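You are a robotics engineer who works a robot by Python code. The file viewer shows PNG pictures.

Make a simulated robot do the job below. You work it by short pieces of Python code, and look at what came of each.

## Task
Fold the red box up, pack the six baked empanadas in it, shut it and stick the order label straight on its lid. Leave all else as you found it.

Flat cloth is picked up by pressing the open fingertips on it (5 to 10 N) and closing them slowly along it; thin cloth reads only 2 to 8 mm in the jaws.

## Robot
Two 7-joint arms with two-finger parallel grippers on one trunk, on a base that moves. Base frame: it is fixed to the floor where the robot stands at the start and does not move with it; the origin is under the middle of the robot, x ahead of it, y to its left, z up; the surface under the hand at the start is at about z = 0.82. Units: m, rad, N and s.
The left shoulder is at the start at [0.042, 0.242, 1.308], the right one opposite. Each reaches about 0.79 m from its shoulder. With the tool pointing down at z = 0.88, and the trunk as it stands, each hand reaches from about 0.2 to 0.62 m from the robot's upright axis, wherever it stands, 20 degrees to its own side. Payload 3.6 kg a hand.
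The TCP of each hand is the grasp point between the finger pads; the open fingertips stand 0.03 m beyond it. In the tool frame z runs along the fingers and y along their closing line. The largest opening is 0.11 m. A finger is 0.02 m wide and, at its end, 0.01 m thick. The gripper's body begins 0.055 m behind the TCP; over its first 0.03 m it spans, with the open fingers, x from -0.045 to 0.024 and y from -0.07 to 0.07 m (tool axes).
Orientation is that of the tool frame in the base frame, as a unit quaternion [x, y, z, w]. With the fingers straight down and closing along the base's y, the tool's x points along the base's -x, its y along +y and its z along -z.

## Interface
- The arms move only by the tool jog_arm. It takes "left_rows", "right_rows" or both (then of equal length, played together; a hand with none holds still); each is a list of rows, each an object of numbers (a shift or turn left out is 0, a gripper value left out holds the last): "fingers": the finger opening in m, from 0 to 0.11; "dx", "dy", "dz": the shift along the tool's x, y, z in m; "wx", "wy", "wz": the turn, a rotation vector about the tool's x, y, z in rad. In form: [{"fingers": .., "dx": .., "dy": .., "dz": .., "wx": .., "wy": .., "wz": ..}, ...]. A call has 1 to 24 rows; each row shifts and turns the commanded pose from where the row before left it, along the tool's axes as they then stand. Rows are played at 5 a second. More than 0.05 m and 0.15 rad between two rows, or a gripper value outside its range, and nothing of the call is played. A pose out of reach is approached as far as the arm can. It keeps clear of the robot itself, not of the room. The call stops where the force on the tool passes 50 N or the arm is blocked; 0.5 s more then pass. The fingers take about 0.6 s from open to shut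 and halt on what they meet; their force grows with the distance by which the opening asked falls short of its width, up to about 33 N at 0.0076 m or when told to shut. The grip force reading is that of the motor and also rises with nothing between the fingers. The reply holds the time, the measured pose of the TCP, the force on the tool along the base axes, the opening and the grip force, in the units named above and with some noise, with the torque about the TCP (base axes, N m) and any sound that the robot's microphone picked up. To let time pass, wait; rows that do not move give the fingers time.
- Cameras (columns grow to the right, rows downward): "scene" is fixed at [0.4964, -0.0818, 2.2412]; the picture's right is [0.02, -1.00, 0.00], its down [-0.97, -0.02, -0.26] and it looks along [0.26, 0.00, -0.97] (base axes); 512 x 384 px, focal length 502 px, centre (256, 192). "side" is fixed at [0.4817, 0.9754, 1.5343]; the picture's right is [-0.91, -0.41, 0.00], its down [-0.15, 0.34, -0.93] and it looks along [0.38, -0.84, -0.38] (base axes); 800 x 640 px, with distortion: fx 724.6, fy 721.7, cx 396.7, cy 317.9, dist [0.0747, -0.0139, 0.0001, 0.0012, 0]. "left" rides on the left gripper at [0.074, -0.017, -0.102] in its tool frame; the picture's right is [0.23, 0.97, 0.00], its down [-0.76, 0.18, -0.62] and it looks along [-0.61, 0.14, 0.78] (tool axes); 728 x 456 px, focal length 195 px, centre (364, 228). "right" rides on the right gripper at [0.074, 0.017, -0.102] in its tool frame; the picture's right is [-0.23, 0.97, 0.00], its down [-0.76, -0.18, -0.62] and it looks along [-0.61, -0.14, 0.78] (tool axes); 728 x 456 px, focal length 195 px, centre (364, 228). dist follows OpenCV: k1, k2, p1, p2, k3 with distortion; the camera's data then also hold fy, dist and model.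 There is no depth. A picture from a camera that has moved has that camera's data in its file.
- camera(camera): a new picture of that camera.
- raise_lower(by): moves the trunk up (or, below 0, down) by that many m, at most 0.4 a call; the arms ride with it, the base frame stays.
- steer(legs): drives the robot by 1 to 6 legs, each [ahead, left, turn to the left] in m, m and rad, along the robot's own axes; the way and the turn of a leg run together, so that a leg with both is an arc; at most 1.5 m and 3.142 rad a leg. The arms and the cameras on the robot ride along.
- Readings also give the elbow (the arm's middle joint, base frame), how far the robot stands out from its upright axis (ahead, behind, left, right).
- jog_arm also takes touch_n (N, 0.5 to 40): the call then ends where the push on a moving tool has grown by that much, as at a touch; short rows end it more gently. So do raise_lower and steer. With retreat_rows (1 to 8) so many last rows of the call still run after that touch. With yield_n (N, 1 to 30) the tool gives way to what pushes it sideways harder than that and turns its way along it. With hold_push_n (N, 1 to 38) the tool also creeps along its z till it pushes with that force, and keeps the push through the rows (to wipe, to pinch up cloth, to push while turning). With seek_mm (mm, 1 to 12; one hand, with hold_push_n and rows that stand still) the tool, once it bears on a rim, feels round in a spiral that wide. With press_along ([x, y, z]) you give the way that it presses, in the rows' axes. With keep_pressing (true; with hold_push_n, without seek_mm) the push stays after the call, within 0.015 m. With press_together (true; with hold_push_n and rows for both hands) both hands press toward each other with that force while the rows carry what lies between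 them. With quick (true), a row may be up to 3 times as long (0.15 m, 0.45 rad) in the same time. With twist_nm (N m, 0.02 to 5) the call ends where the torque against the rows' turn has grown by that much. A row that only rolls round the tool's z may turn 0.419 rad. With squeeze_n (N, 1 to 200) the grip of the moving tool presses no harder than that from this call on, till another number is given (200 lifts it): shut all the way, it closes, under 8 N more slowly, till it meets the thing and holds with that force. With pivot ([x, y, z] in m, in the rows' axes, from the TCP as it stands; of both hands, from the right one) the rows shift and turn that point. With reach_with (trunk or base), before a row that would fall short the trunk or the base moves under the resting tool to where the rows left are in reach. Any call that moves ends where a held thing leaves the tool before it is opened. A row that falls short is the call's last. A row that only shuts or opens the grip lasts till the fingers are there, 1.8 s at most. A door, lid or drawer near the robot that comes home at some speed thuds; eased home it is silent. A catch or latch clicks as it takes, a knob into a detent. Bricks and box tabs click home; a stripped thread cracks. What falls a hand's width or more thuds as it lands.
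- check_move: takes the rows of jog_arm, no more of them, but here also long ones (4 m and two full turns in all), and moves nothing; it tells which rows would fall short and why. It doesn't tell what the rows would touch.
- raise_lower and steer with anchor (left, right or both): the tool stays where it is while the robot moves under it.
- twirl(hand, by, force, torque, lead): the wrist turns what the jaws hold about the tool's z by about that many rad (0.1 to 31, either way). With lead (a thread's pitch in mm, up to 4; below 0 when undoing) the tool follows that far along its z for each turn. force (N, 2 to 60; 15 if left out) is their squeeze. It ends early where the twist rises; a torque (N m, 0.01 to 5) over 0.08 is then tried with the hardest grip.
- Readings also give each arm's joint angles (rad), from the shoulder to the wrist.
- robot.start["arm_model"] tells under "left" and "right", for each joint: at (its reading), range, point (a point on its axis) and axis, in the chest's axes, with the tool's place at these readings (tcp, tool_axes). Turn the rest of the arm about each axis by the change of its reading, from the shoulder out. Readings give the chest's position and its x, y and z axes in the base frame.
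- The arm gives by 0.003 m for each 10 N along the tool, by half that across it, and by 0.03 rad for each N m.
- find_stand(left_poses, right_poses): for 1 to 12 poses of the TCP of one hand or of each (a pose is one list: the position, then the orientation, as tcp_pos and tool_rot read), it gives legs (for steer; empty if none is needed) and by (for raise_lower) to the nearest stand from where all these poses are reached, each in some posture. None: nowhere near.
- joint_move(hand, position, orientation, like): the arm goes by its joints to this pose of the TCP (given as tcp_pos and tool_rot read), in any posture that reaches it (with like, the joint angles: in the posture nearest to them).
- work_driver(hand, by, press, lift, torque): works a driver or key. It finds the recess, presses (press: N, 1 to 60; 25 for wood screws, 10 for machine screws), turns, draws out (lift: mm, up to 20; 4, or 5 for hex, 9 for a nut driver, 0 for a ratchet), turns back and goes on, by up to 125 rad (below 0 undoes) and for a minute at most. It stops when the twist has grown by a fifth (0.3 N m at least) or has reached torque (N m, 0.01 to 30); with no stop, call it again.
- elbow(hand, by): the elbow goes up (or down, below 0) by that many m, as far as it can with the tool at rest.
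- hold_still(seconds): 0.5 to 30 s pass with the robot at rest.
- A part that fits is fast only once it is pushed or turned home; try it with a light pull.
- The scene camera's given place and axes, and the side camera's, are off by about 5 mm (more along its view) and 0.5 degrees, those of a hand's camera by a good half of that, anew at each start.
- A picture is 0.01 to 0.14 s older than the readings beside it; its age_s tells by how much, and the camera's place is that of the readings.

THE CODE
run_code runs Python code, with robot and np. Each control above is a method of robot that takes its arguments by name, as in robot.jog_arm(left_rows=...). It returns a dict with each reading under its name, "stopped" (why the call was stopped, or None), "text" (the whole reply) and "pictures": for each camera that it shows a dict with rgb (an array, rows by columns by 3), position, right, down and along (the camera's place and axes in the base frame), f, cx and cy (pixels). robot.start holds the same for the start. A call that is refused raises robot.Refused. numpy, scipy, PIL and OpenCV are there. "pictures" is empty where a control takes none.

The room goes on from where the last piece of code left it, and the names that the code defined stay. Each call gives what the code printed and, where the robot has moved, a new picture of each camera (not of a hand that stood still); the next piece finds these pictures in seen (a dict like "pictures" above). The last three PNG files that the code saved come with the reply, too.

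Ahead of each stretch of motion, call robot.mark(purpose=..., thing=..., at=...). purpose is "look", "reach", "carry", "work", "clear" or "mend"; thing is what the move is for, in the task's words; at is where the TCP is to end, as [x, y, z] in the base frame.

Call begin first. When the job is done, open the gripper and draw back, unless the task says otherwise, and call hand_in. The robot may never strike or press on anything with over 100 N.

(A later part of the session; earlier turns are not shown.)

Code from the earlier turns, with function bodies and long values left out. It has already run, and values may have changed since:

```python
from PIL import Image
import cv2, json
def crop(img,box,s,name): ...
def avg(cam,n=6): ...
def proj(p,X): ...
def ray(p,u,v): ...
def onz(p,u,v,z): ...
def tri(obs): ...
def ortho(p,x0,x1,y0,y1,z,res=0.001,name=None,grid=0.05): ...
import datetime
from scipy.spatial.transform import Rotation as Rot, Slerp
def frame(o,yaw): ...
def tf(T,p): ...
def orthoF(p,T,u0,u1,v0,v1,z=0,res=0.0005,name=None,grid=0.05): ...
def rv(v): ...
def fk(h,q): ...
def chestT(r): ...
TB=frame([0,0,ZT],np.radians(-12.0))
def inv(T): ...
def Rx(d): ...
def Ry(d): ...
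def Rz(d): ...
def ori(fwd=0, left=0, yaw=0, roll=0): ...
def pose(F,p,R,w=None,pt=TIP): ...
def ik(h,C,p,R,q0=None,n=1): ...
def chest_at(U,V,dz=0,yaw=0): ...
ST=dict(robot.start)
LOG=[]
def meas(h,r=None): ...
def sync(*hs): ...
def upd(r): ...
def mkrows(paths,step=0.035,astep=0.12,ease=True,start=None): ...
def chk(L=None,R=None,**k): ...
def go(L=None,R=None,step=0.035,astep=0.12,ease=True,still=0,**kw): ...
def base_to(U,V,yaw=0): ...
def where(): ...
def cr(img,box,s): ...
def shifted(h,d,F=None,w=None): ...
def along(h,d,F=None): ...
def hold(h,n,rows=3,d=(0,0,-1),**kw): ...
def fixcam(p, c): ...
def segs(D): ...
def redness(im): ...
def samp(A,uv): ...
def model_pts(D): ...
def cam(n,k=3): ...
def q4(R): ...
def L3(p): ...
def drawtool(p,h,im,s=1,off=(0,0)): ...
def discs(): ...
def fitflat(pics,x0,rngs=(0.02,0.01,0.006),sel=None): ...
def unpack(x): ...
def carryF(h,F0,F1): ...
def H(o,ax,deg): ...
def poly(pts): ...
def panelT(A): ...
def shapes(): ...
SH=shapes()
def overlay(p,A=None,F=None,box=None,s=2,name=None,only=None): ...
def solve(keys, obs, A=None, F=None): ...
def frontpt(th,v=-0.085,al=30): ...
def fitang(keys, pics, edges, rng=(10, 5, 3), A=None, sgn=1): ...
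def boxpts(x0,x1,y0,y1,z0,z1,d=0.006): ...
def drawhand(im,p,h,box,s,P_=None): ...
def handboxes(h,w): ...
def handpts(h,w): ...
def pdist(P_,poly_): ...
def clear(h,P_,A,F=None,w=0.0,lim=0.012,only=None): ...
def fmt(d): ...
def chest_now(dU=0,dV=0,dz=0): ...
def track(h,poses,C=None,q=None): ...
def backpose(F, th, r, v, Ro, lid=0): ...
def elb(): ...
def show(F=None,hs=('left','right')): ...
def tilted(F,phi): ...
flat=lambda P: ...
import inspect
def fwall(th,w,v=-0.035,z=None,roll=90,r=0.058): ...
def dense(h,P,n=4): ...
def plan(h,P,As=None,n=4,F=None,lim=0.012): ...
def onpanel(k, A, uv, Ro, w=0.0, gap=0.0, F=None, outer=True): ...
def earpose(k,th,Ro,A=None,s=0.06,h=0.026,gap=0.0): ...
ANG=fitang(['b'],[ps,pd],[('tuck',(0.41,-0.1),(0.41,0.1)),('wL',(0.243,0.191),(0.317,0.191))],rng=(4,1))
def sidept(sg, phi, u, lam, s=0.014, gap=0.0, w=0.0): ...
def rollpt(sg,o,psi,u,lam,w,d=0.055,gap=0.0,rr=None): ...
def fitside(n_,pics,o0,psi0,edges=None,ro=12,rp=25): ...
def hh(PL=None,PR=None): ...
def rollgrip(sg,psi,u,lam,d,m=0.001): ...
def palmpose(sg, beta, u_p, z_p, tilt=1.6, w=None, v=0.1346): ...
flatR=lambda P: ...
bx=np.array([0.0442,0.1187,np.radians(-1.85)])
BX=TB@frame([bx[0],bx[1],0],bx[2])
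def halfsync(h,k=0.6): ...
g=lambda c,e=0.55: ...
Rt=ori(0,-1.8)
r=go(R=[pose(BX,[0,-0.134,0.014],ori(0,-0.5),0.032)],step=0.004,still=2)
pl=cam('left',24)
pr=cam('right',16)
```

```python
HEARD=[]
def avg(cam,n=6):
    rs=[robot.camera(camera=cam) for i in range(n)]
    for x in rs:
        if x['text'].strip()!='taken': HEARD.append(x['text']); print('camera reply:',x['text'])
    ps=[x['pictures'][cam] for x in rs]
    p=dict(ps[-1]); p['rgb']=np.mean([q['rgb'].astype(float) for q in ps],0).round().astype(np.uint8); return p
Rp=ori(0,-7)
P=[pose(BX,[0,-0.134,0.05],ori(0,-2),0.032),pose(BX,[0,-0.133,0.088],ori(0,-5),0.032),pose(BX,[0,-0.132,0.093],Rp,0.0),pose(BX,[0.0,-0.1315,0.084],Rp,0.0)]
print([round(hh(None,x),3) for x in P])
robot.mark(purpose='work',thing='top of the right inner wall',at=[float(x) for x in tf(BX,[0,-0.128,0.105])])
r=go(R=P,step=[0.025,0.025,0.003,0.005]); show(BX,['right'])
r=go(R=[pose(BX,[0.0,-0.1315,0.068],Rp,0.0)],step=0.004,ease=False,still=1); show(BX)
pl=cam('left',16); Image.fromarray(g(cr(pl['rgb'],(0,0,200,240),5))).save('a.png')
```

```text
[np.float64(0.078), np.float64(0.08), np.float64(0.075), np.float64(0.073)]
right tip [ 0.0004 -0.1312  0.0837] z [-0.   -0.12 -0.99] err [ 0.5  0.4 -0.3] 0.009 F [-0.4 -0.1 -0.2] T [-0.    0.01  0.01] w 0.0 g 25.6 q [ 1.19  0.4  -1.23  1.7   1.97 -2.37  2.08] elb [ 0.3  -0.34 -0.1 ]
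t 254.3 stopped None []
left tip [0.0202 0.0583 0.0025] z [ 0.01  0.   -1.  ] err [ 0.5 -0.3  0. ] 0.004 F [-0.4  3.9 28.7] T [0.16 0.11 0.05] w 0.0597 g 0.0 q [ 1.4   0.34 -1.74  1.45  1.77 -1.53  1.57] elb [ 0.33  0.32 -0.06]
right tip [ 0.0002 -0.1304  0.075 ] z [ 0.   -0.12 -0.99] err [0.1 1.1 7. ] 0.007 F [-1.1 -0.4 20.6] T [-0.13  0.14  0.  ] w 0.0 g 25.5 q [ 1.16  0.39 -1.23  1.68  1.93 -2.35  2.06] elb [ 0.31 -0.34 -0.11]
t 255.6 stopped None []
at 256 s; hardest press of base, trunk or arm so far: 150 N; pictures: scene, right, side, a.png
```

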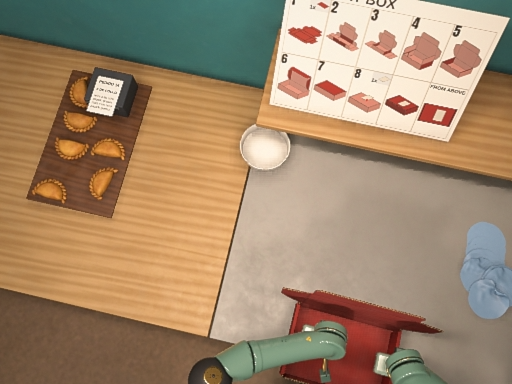

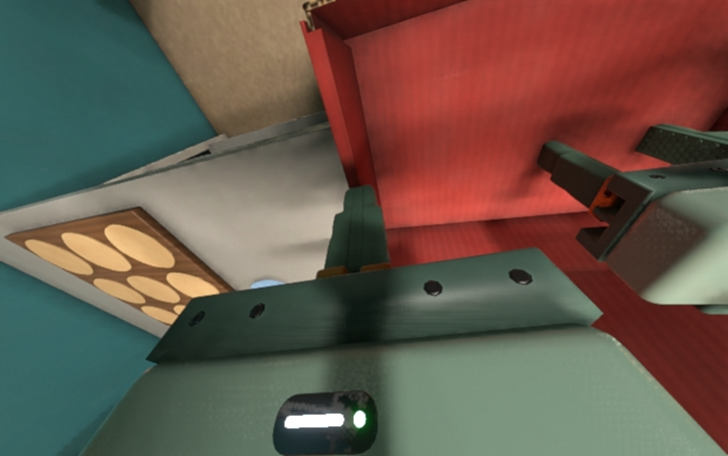

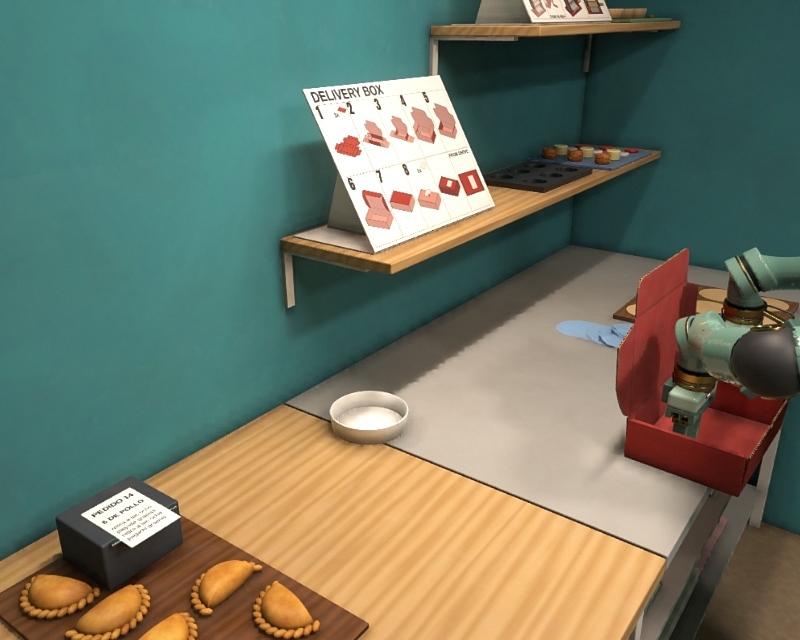

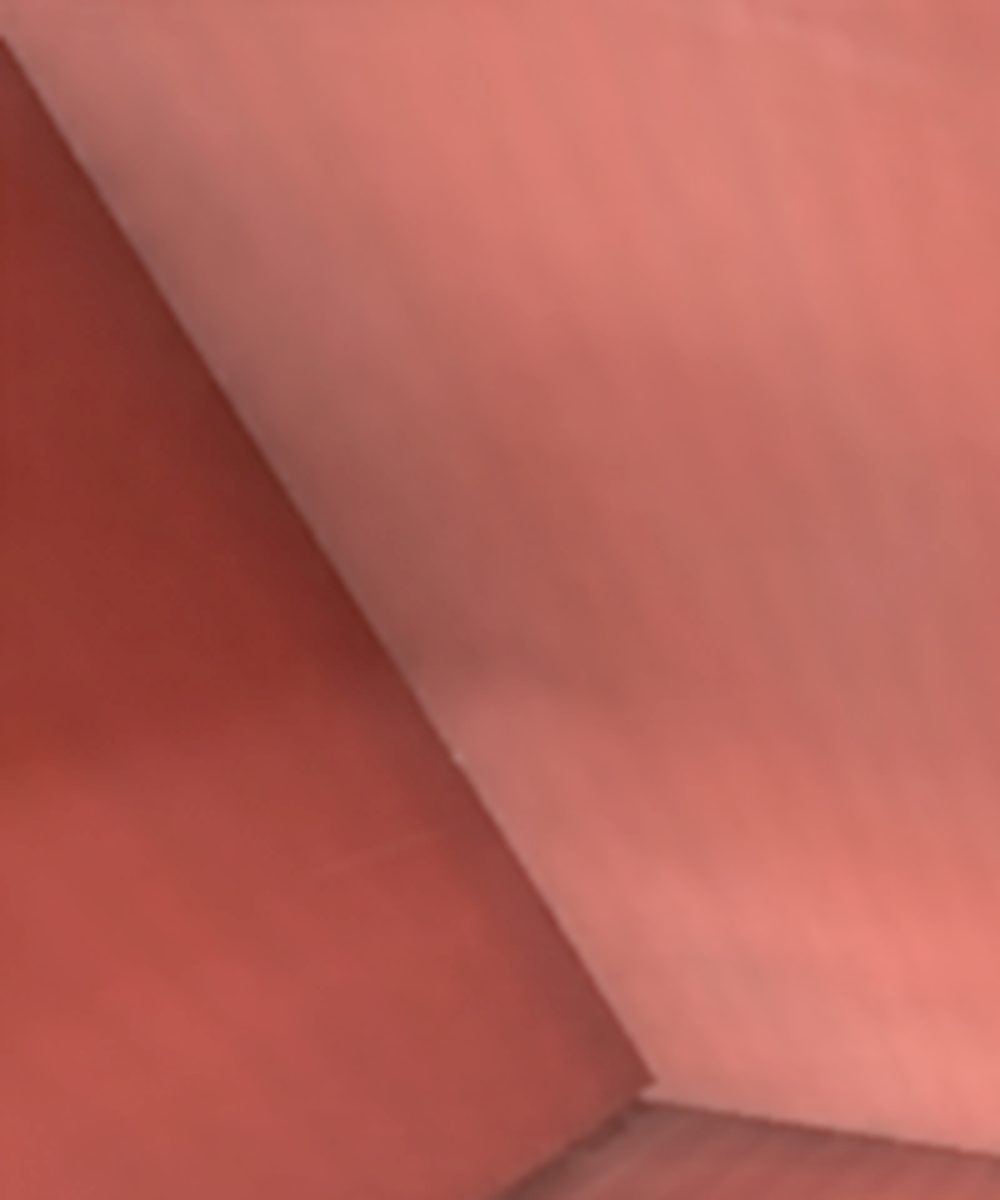

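```python
ANG.update(oR=90,rR=90,iR=90)
ps=cam('scene',30); pd=cam('side',20)
a=orthoF(ps,TB,0.15,0.75,0.68,1.15,z=0.02,res=0.0005,grid=0.05); b=orthoF(pd,TB,0.15,0.75,0.68,1.15,z=0.02,res=0.0005,grid=0.05)
Image.fromarray(np.hstack([a,b])).save('a.png')
Image.fromarray(cr(ps['rgb'],(15,55,165,230),7)).save('b.png'); Image.fromarray(cr(pd['rgb'],(0,460,400,640),4)).save('c.png')
print(np.round(tf(inv(TB),ps['position']),3),np.round(tf(inv(TB),pd['position']),3))
```

```text
[0.049 0.346 1.424] [-0.183  1.372  0.713]
at 256 s; hardest press of base, trunk or arm so far: 150 N; pictures: a.png, b.png, c.png
```

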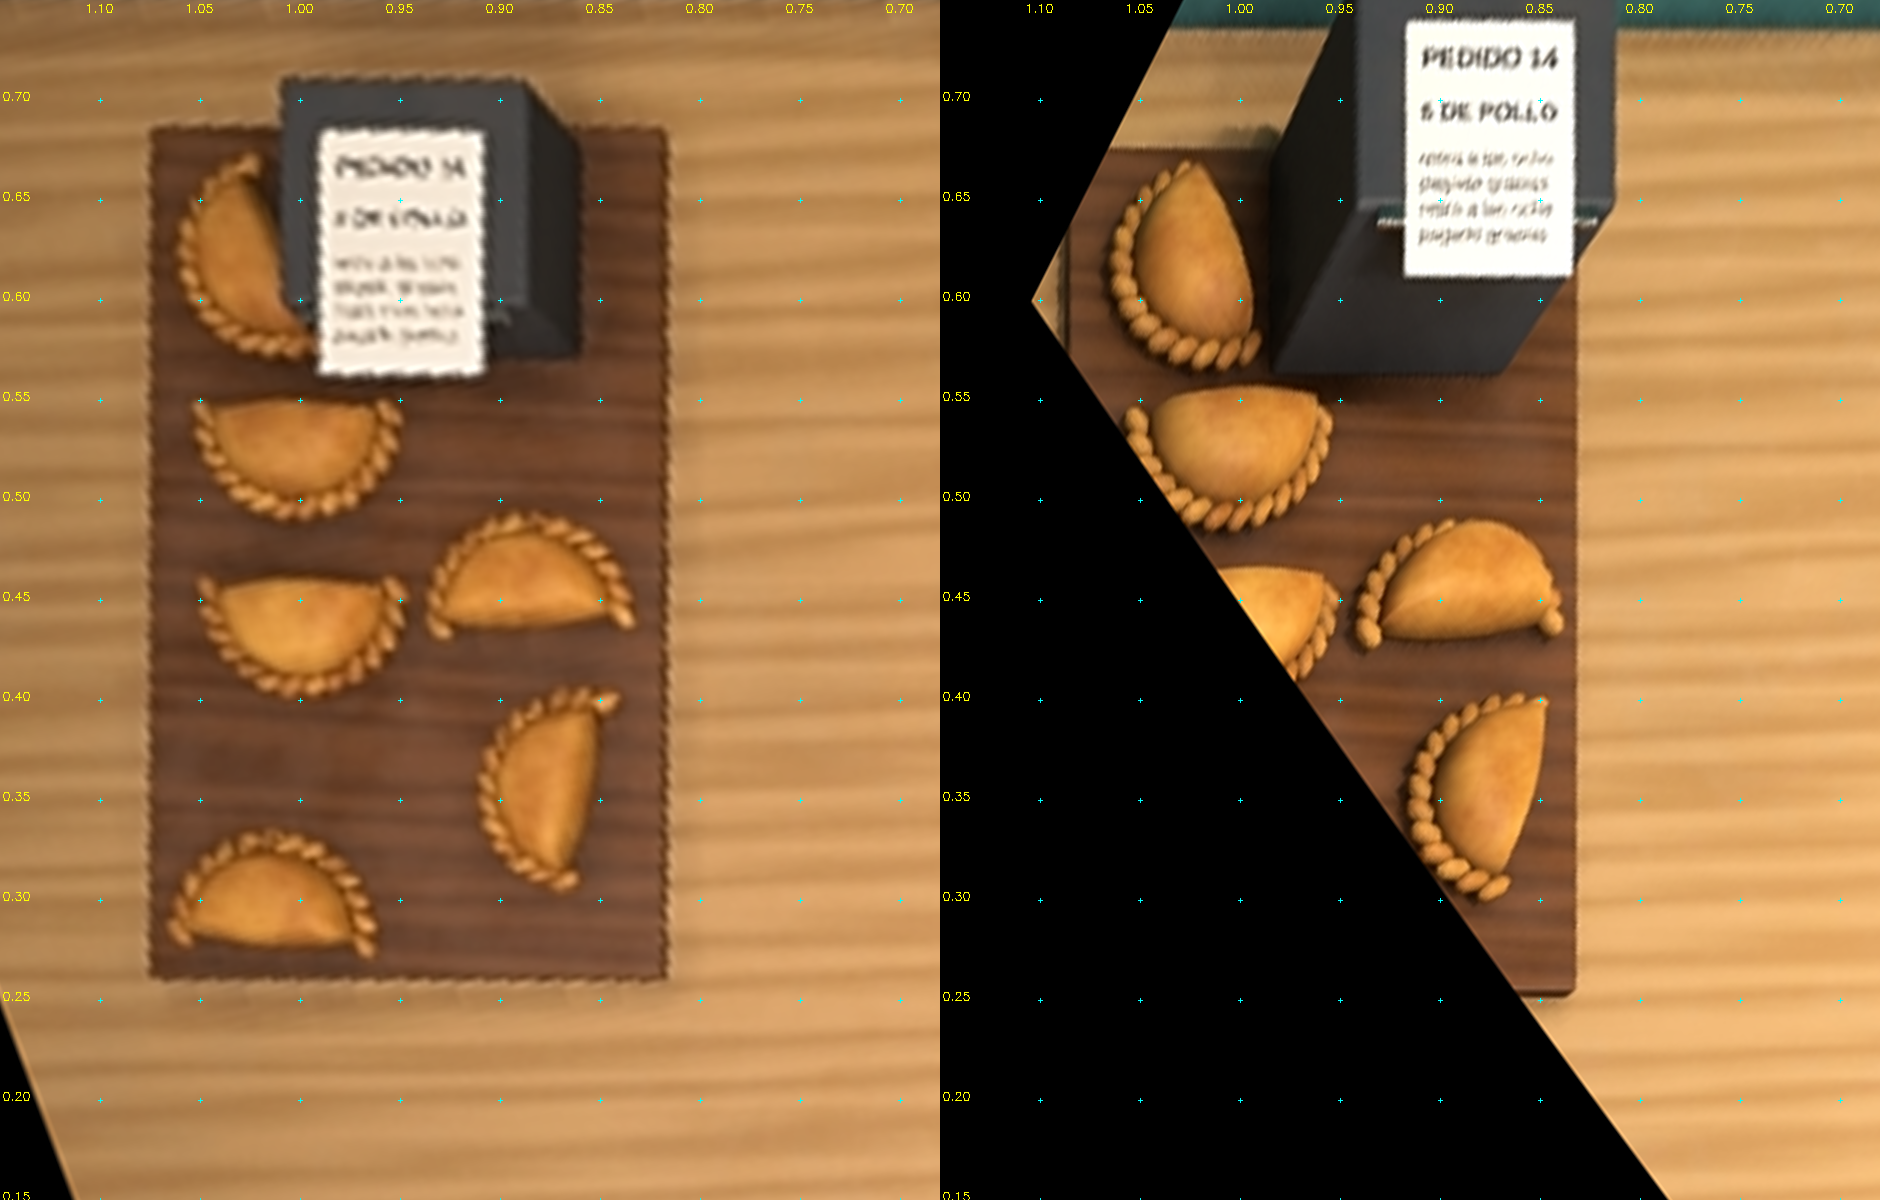

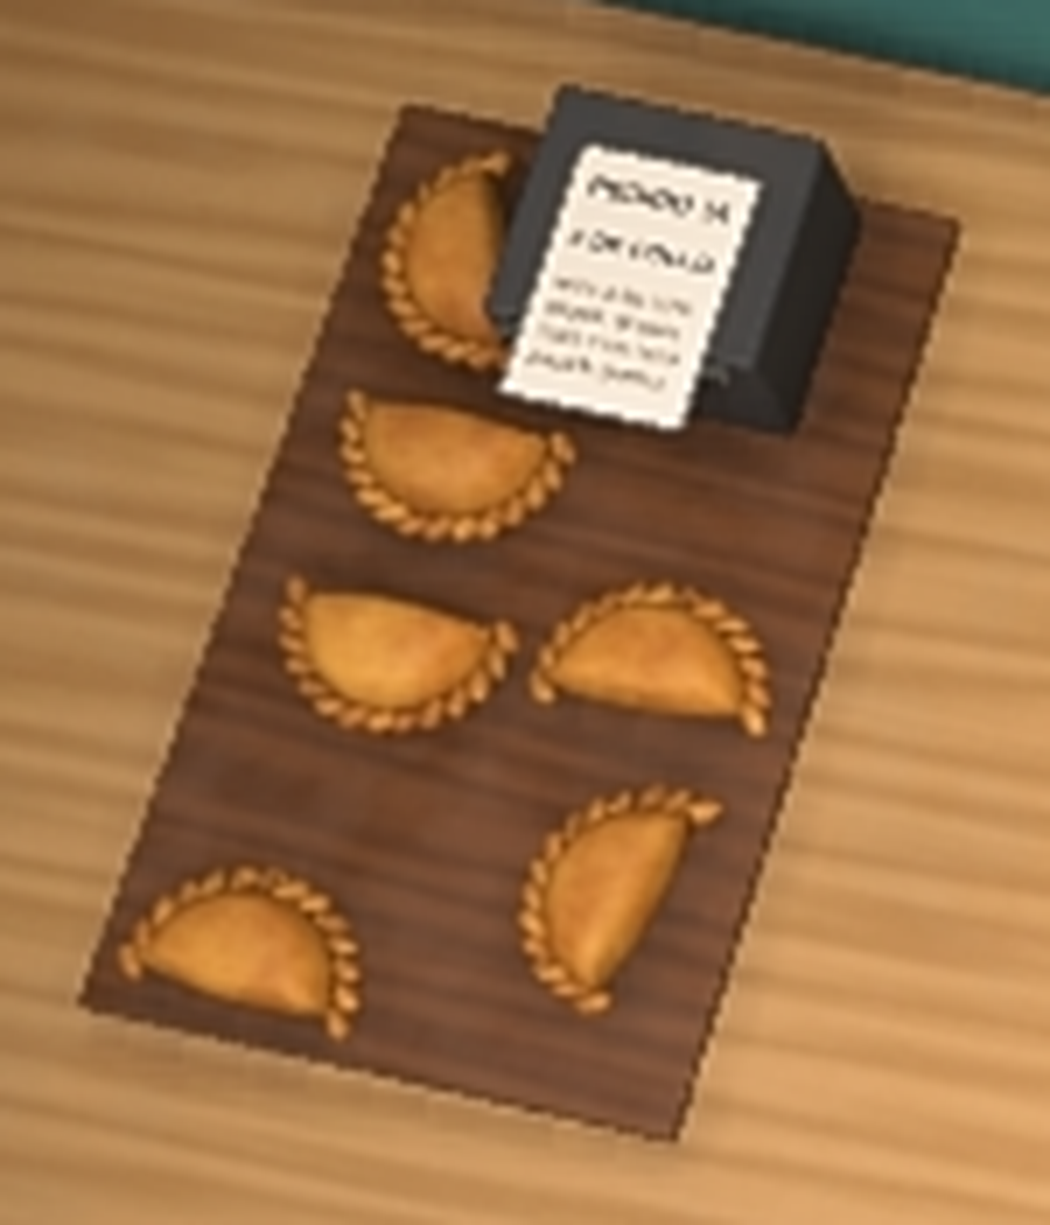

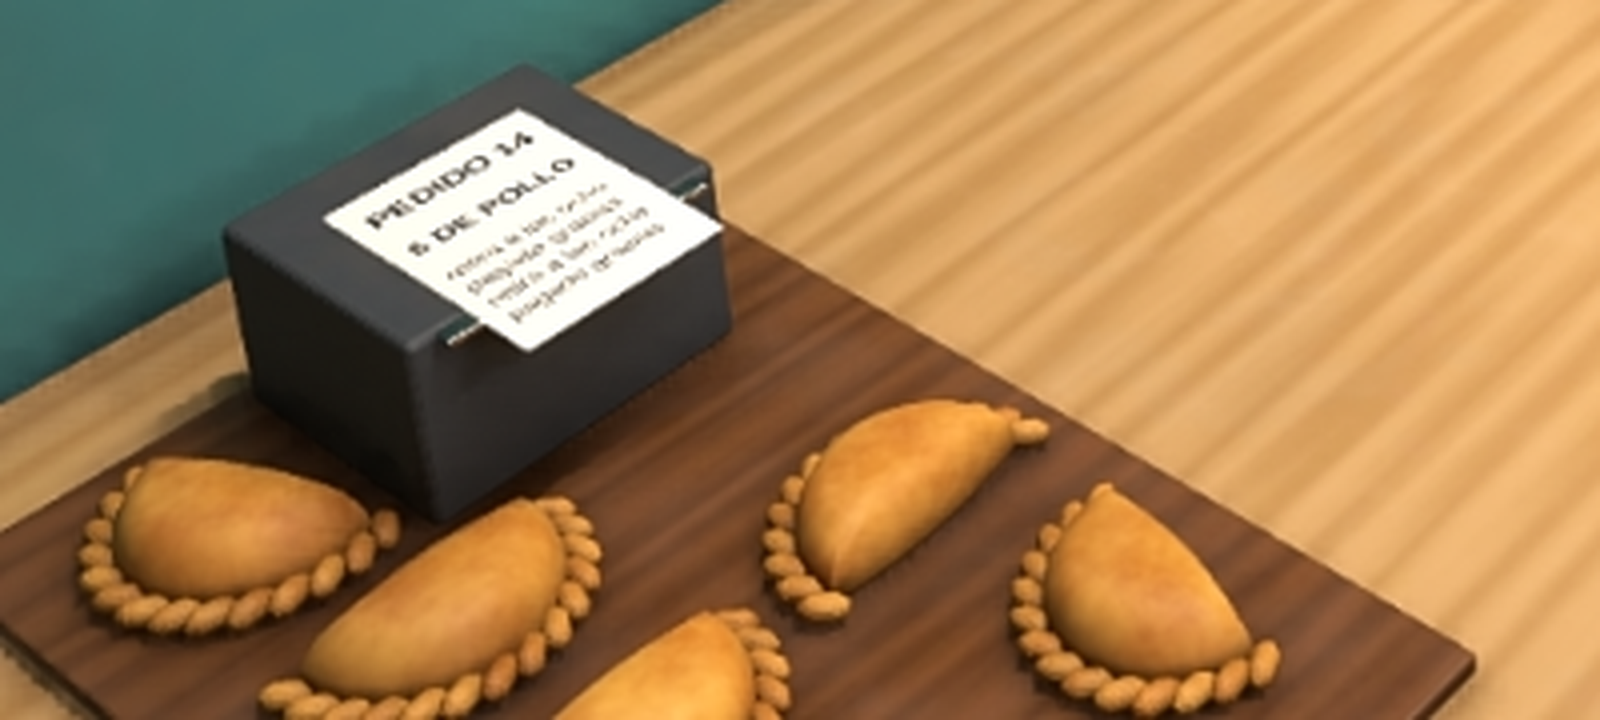

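```python
import ast
def logst(t):
    for s in LOG:
        if s and ('t: %.1f\n'%t) in s:
            d={}
            for l in s.split('\n'):
                k,_,v=l.partition(': ')
                try: d[k]=ast.literal_eval(v)
                except Exception: pass
            return d
def camat(h,d):
    p0=cam(h,1); a,Ra=meas(h); b,Rb=meas(h,d); Q=Rb@Ra.T; p=dict(p0)
    p['position']=b+Q@(np.array(p0['position'])-a)
    for k in ('right','down','along'): p[k]=Q@np.array(p0[k])
    return p
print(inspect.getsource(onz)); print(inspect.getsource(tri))
for t,h,pxs in ((211.6,'left',[(622,112),(626,92),(640,70),(680,54),(640,132),(690,148)]),(217.9,'left',[(602,110),(612,84),(640,62),(690,52),(615,128)]),(238.0,'right',[(517,8),(520,24),(535,28)])):
    p=camat(h,logst(t)); print(t,np.round(tf(inv(TB),p['position']),3),[np.round(tf(inv(TB),onz(p,px,0.0))[:2],3).tolist() for px in pxs])
print(ST['stands out'], ST['trunk travel left (down, up)'])
E=[(0.305,1.013),(0.355,0.878),(0.465,0.885),(0.432,1.0),(0.52,1.002),(0.62,1.03)]
def fs(L=None,R=None):
    kw={}
    if L: kw['left_poses']=[[float(x) for x in np.r_[p[0],Rot.from_matrix(p[1]).as_quat()]] for p in L]
    if R: kw['right_poses']=[[float(x) for x in np.r_[p[0],Rot.from_matrix(p[1]).as_quat()]] for p in R]
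    x=robot.find_stand(**kw); print(x['text'][:400]); return x
for f_ in (0,20,40,60):
    print('lean',f_); x=fs(L=[pose(TB,[0.62,1.03,0.01],ori(f_,0))])
```

```text
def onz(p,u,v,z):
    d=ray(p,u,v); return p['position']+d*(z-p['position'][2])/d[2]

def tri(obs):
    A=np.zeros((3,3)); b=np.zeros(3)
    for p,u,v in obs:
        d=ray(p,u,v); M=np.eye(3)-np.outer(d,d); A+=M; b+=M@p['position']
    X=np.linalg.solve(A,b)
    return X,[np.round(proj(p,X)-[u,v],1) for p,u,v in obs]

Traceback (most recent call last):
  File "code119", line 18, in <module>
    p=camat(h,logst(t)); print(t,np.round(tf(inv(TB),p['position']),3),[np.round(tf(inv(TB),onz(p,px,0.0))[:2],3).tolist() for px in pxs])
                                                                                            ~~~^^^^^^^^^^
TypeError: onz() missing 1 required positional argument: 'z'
at 256 s; hardest press of base, trunk or arm so far: 150 N; pictures: none, as the robot has not moved
```

```python
for t,h,pxs in ((211.6,'left',[(622,112),(626,92),(640,70),(680,54),(640,132),(690,148)]),(217.9,'left',[(602,110),(612,84),(640,62),(690,52),(615,128)]),(238.0,'right',[(517,8),(520,24),(535,28)])):
    p=camat(h,logst(t)); print(t,np.round(tf(inv(TB),p['position']),3),[np.round(tf(inv(TB),onz(p,*px,0.0))[:2],3).tolist() for px in pxs])
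print(ST['stands out'], ST['trunk travel left (down, up)'])
E=[(0.305,1.013),(0.355,0.878),(0.465,0.885),(0.432,1.0),(0.52,1.002),(0.62,1.03)]
def fs(L=None,R=None):
    kw={}
    if L: kw['left_poses']=[[float(x) for x in np.r_[p[0],Rot.from_matrix(p[1]).as_quat()]] for p in L]
    if R: kw['right_poses']=[[float(x) for x in np.r_[p[0],Rot.from_matrix(p[1]).as_quat()]] for p in R]
    x=robot.find_stand(**kw); print(x['text'][:400]); return x
for f_ in (0,20,40,60):
    print('lean',f_); x=fs(L=[pose(TB,[0.62,1.03,0.01],ori(f_,0))])
# chest pose against trunk height, from the log
seen_=set()
for s in LOG:
    if not s: continue
    d={}
    for l in s.split('\n'):
        k,_,v=l.partition(': ')
        try: d[k]=ast.literal_eval(v)
        except Exception: pass
    if 'chest position' in d:
        x,y,th=d['robot x, y, heading']; c=np.array(d['chest position']); key=round(c[2],2)
        if key not in seen_: seen_.add(key); print(key,'ahead',round((c[0]-x)*np.cos(th)+(c[1]-y)*np.sin(th),3),'pitch',round(np.degrees(np.arcsin(-d['chest axes'][0][2])),1),d['stands out'],d['trunk travel left (down, up)'])
```

```text
211.6 [-0.029  0.197  0.23 ] [[-0.048, 1.692], [-0.124, 1.61], [-0.205, 1.581], [-0.286, 1.71], [0.015, 1.927], [0.036, 2.401]]
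217.9 [-0.029  0.219  0.203] [[-0.063, 1.652], [-0.165, 1.583], [-0.259, 1.637], [-0.336, 1.861], [-0.002, 1.84]]
238.0 [-0.106 -0.228  0.085] [[-0.137, 1.622], [-0.056, 1.695], [-0.004, 1.916]]
[0.539, 0.282, 0.389, 0.405] [-0.335, 0.428]
lean 0
legs: [[0.225, 0.825, 0.0], [0.0, 0.0, -1.047]]
by: -0.1
lean 20
legs: [[0.225, 0.825, 0.0], [0.0, 0.0, -1.047]]
by: -0.1
lean 40
legs: [[0.225, 0.75, 0.0], [0.0, 0.0, -0.524]]
by: -0.1
lean 60
legs: [[0.225, 0.6, 0.0], [0.0, 0.0, -0.524]]
by: -0.1
1.31 ahead 0.023 pitch 3.5 [0.439, 0.318, 0.583, 0.553] [-0.422, 0.341]
1.26 ahead 0.033 pitch 5.2 [0.632, 0.318, 0.302, 0.478] [-0.372, 0.391]
1.22 ahead 0.044 pitch 6.9 [0.56, 0.327, 0.309, 0.585] [-0.332, 0.431]
at 256 s; hardest press of base, trunk or arm so far: 150 N; pictures: scene, side
```

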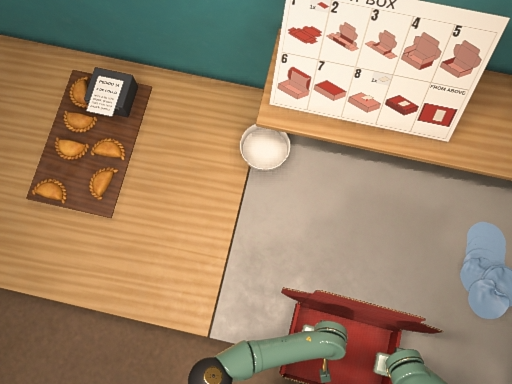

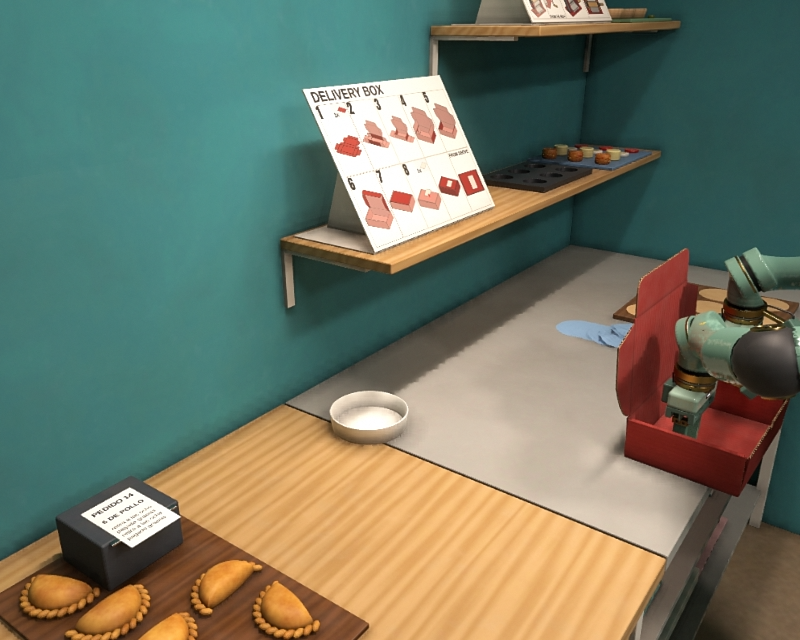

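```python
C_={t:camat(h,logst(t)) for t,h in ((232.2,'right'),(238.0,'right'),(174.6,'left'),(179.3,'left'),(183.0,'left'),(185.5,'left'),(188.5,'left'),(211.6,'left'),(217.9,'left'))}
base=tf(inv(TB),[*ST['robot x, y, heading'][:2],0.82])[:2]; print('base',base)
def T3(obs):
    X,e=tri([(C_[t],u,v) for t,u,v in obs]); x=tf(inv(TB),X); return np.round(x[:2],3),'h',round(X[2],3),'rel',np.round(x[:2]-base,3),np.round(np.abs(e).max(),1)
print('R roller a',T3([(232.2,117,25),(238.0,198,25)])); print('R roller b',T3([(232.2,173,41),(238.0,240,41)]))
print('L roller a',T3([(174.6,527,41),(179.3,565,62),(183.0,466,43),(185.5,486,54),(188.5,481,22)])); print('L roller b',T3([(174.6,576,27),(179.3,618,46),(183.0,503,26),(185.5,521,41),(188.5,515,9)]))
for h_ in (0.08,0.15,0.22):
    print(h_,[np.round(tf(inv(TB),onz(C_[t],u,v,h_))[:2]-base,3).tolist() for t,u,v in ((232.2,200,33),(232.2,250,25),(232.2,290,7),(174.6,420,10),(174.6,460,31),(174.6,510,39),(174.6,550,22))])
print('steel leg foot',[np.round(tf(inv(TB),onz(C_[t],u,v,0.0))[:2],3).tolist() for t,u,v in ((174.6,520,158),(183.0,479,155),(185.5,492,155),(232.2,340,88))])
print('wood leg foot',[np.round(tf(inv(TB),onz(C_[t],u,v,0.0))[:2],3).tolist() for t,u,v in ((174.6,541,167),(183.0,497,161),(185.5,511,161),(232.2,349,81))])
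print('wood rail',T3([(174.6,533,217),(183.0,490,194),(185.5,511,189)]),T3([(211.6,453,104),(217.9,439,107)]))
for h_ in (0.15,0.25,0.35): print(h_,[np.round(tf(inv(TB),onz(C_[183.0],u,v,h_))[:2],3).tolist() for u,v in ((503,197),(600,243),(727,298))])
```

```text
base [-0.41953929  0.09649956]
R roller a (array([-0.278, -0.14 ]), 'h', np.float64(0.137), 'rel', array([ 0.142, -0.237]), np.float64(0.1))
R roller b (array([-0.234, -0.064]), 'h', np.float64(0.139), 'rel', array([ 0.185, -0.161]), np.float64(0.9))
L roller a (array([-0.237,  0.252]), 'h', np.float64(0.123), 'rel', array([0.182, 0.156]), np.float64(1.3))
L roller b (array([-0.279,  0.33 ]), 'h', np.float64(0.124), 'rel', array([0.141, 0.234]), np.float64(2.6))
0.08 [[0.183, -0.084], [0.197, 0.056], [0.187, 0.203], [0.176, -0.211], [0.196, -0.048], [0.184, 0.105], [0.137, 0.176]]
0.15 [[0.188, -0.095], [0.201, 0.033], [0.193, 0.168], [0.181, -0.171], [0.2, -0.021], [0.189, 0.12], [0.145, 0.184]]
0.22 [[0.194, -0.107], [0.206, 0.011], [0.198, 0.134], [0.187, -0.131], [0.204, 0.005], [0.194, 0.134], [0.154, 0.193]]
steel leg foot [[0.039, 0.438], [0.038, 0.435], [0.041, 0.433], [0.039, 0.444]]
wood leg foot [[0.037, 0.513], [0.035, 0.502], [0.037, 0.507], [0.031, 0.502]]
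wood rail (array([0.034, 0.514]), 'h', np.float64(0.431), 'rel', array([0.454, 0.418]), np.float64(1.3)) (array([0.014, 0.436]), 'h', np.float64(0.597), 'rel', array([0.434, 0.339]), np.float64(0.6))
0.15 [[0.104, 0.575], [0.113, 0.849], [0.11, 1.103]]
0.25 [[0.077, 0.562], [0.084, 0.801], [0.082, 1.021]]
0.35 [[0.049, 0.55], [0.056, 0.752], [0.054, 0.939]]
at 256 s; hardest press of base, trunk or arm so far: 150 N; pictures: none, as the robot has not moved
```

```python
from scipy.optimize import minimize
import time
# empanada frame: origin at the grasp centre, x along the straight side, y toward the crimp's apex
tt=np.linspace(0,np.pi,13); EP=np.vstack([np.c_[0.052*np.cos(tt),-0.022+0.052*np.sin(tt)],[[-0.050,-0.032],[0.050,-0.032]]])
DIRS=np.c_[np.cos(np.linspace(0,2*np.pi,48,endpoint=False)),np.sin(np.linspace(0,2*np.pi,48,endpoint=False))]
def rect(y0,y1): return np.array([[-0.01,y0],[0.01,y0],[0.01,y1],[-0.01,y1]])
FT=[rect(0.030,0.043),rect(-0.029,-0.046)]; FW=np.vstack([rect(0.03,0.052),rect(-0.029,-0.051)])
def put(P,x): c,s=np.cos(x[2]),np.sin(x[2]); return P@np.array([[c,s],[-s,c]])+x[:2]
def gaps(X):
    X=X.reshape(6,3); S=[put(EP,x)@DIRS.T for x in X]; lo=[s.min(0) for s in S]; hi=[s.max(0) for s in S]; g=[]
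    for i,x in enumerate(X):
        P=put(EP,x); W=put(FW,x)
        g+=[P[:,0].min()+0.0885-0.005,0.0885-P[:,0].max(),0.129-0.004-np.abs(P[:,1]).max(),0.090-np.abs(W[:,0]).max(),0.129-np.abs(W[:,1]).max()]
        F=[put(f,x)@DIRS.T for f in FT]
        for j in range(i):
            g.append((lo[i]-hi[j]).max()); g+=[(f.min(0)-hi[j]).max() for f in F]
    return np.array(g)
def cost(X): return np.sum(np.minimum(gaps(X*np.tile([0.05,0.05,1],6))-0.003,0)**2)*1e4
rng=np.random.default_rng(1); RES=[]; t0=time.time()
while time.time()-t0<100:
    base_=np.array([[a,b] for a in(-0.04,0.04) for b in(-0.08,0,0.08)])[rng.permutation(6)]+rng.normal(0,0.012,(6,2))
    X0=np.c_[base_/0.05,rng.uniform(0,2*np.pi,6)].ravel()
    s=minimize(cost,X0,method='L-BFGS-B',options={'maxiter':60}); X=s.x*np.tile([0.05,0.05,1],6); RES.append((s.fun,gaps(X).min(),X.reshape(6,3)))
RES.sort(key=lambda r:r[0]); print(len(RES),[(round(r[0],2),round(r[1]*1000,1)) for r in RES[:8]])
def drawlay(X,s=2000):
    im=np.full((400,560,3),255,np.uint8); f=lambda P:np.c_[280-P[:,1]*s,200-P[:,0]*s].round().astype(np.int32)
    cv2.polylines(im,[f(np.array([[-.0885,-.129],[.0885,-.129],[.0885,.129],[-.0885,.129]]))],True,(200,0,0),2)
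    for i,x in enumerate(X):
        cv2.polylines(im,[f(put(EP,x))],True,(200,120,0),2)
        for q in FT: cv2.polylines(im,[f(put(q,x))],True,(0,120,0),1)
        cv2.putText(im,str(i+1),tuple(map(int,f(x[None,:2])[0])),0,0.7,(0,0,0),2)
    return im
Image.fromarray(np.vstack([np.hstack([drawlay(r[2]) for r in RES[k:k+3]]) for k in (0,3)])).save('a.png')
```

```text
31 [(np.float64(4.37), np.float64(-4.6)), (np.float64(4.45), np.float64(-6.6)), (np.float64(5.67), np.float64(-5.3)), (np.float64(6.59), np.float64(-7.8)), (np.float64(7.37), np.float64(-7.1)), (np.float64(7.51), np.float64(-11.3)), (np.float64(8.05), np.float64(-9.2)), (np.float64(8.1), np.float64(-8.0))]
at 256 s; hardest press of base, trunk or arm so far: 150 N; pictures: a.png
```

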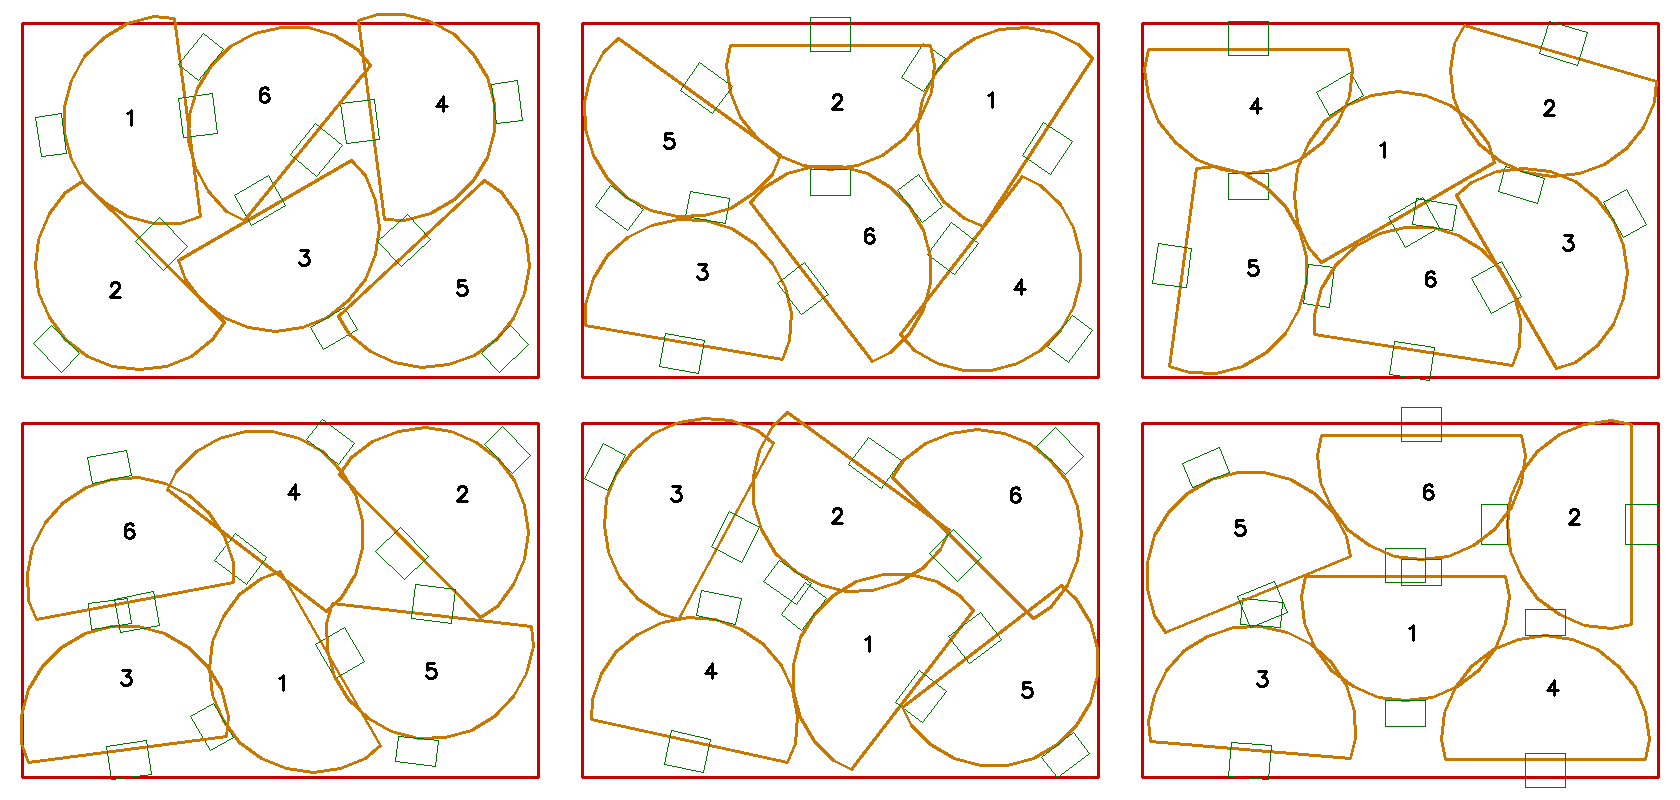

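```python
import inspect
print(ANG, bx, SH['wL'], SH['tuck'], SH['lid'])
sc=cam('scene',4); sd=cam('side',4)
Image.fromarray(cr(sc['rgb'],(0,0,512,384),2)).save('a.png'); Image.fromarray(sd['rgb']).save('b.png')
orthoF(sc,TB,-0.1,0.75,-0.3,1.2,z=0.0,res=0.001,name='c.png')
print(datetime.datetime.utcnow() if hasattr(datetime,'datetime') else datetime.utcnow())
```

```text
{'f': 85.5, 'b': 85, 'lid': -0.6000000000000005, 'tuck': 0, 'efL': 90, 'efR': 90, 'ebL': 90, 'ebR': 90, 'wL': 0, 'wR': 0, 'oL': 90, 'oR': 90, 'rL': 90, 'rR': 90, 'iL': 90, 'iR': 90} [ 0.0442      0.1187     -0.03228859] [[0.166  0.127  0.0028]
 [0.175  0.147  0.0028]
 [0.195  0.164  0.0028]
 [0.243  0.1907 0.0028]
 [0.317  0.1907 0.0028]
 [0.339  0.127  0.0028]] [[ 0.343  -0.122   0.0028]
 [ 0.398  -0.122   0.0028]
 [ 0.4105 -0.108   0.0028]
 [ 0.4105  0.108   0.0028]
 [ 0.398   0.122   0.0028]
 [ 0.343   0.122   0.0028]] [[ 0.164  -0.127   0.0028]
 [ 0.343  -0.127   0.0028]
 [ 0.343   0.127   0.0028]
 [ 0.164   0.127   0.0028]]
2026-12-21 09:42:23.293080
at 256 s; hardest press of base, trunk or arm so far: 150 N; pictures: a.png, b.png, c.png
```

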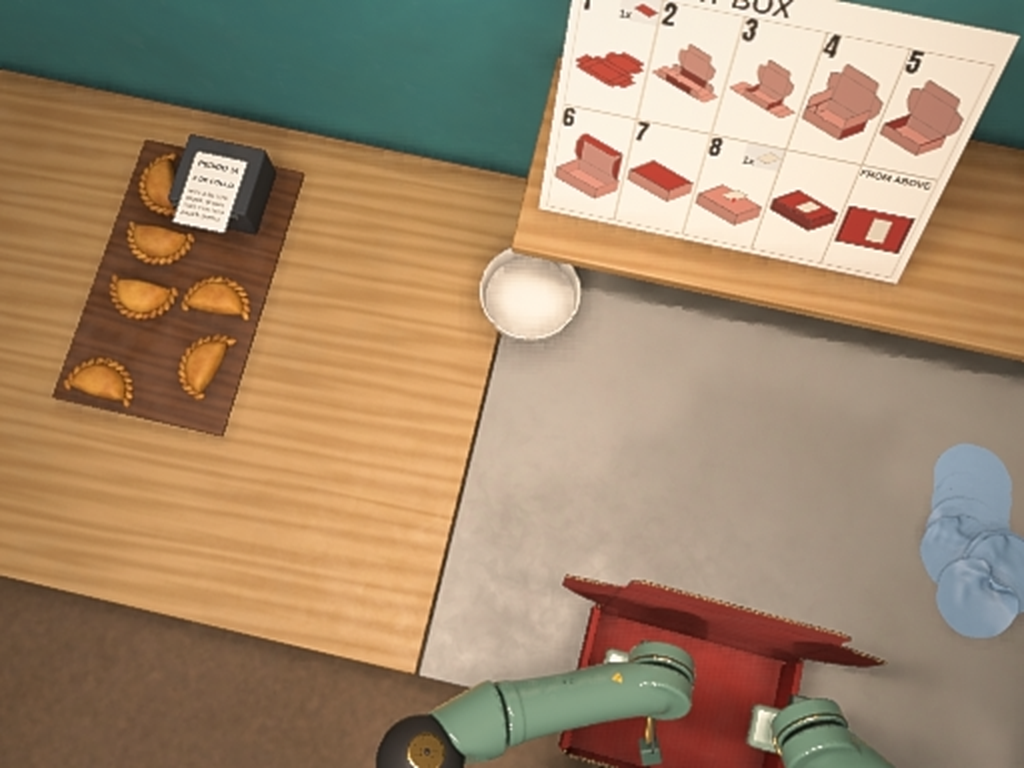

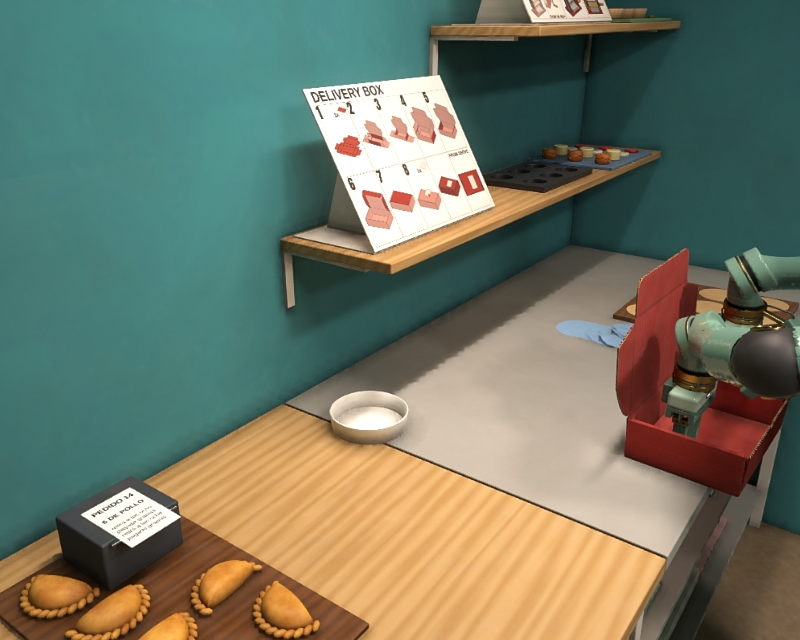

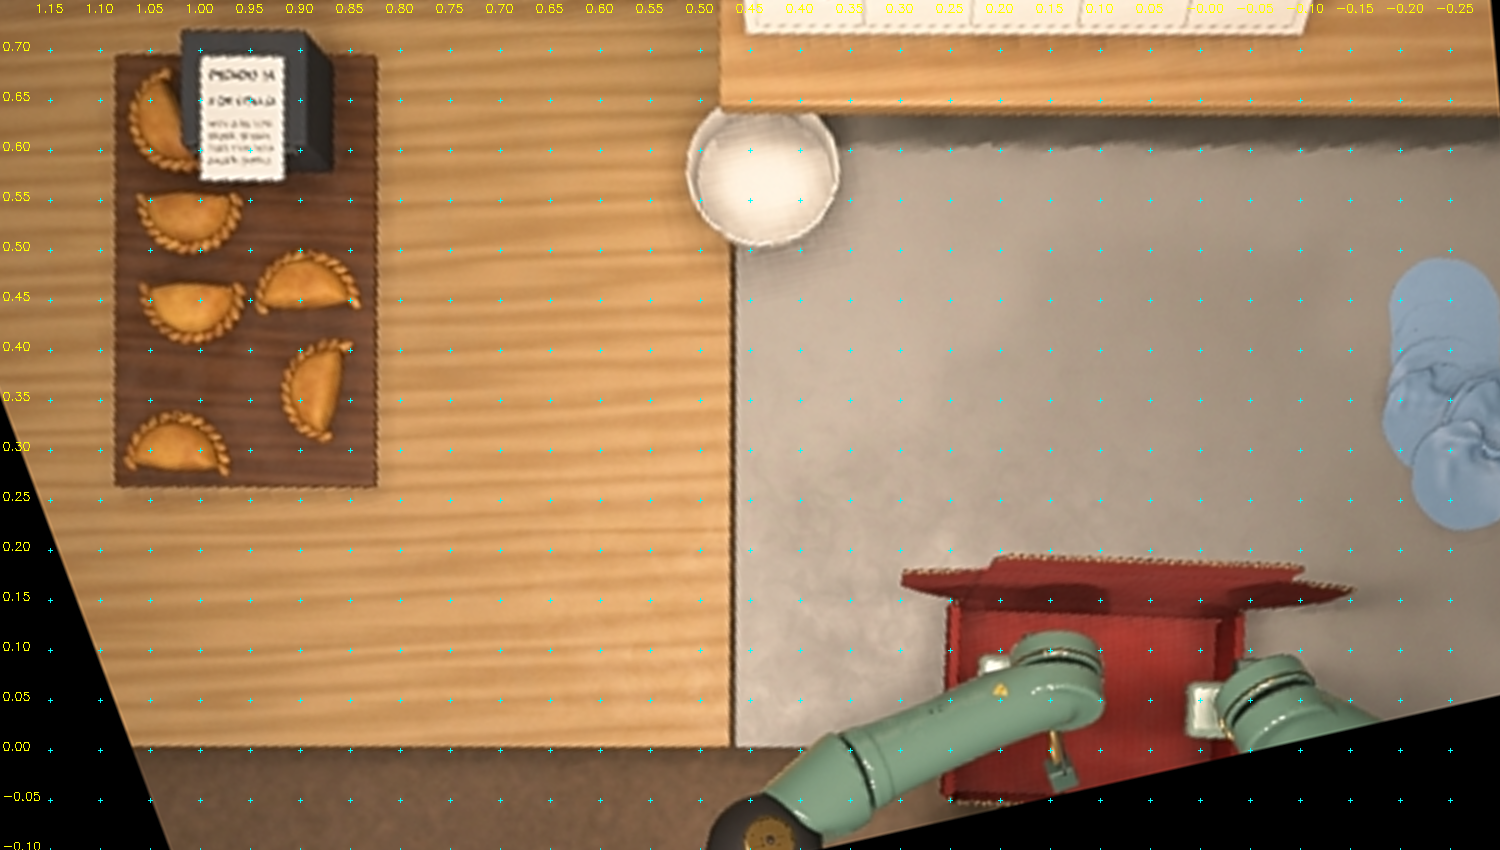

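```python
sc=cam('scene',12); sd=cam('side',12)
# card corners in the side view and scene view
Image.fromarray(cr(sd['rgb'],(295,65,505,260),5)).save('a.png')
Image.fromarray(cr(sc['rgb'],(260,0,512,150),5)).save('b.png')
src=np.float32([[303.5,89.5],[439,75.5],[495,206.5],[376,252.5]]); dst=np.float32([[0,0],[1400,0],[1400,1000],[0,1000]])
M=cv2.getPerspectiveTransform(src,dst); Image.fromarray(cv2.warpPerspective(sd['rgb'],M,(1400,1000),flags=cv2.INTER_CUBIC)).save('c.png')
```

```text
at 256 s; hardest press of base, trunk or arm so far: 150 N; pictures: a.png, b.png, c.png
```

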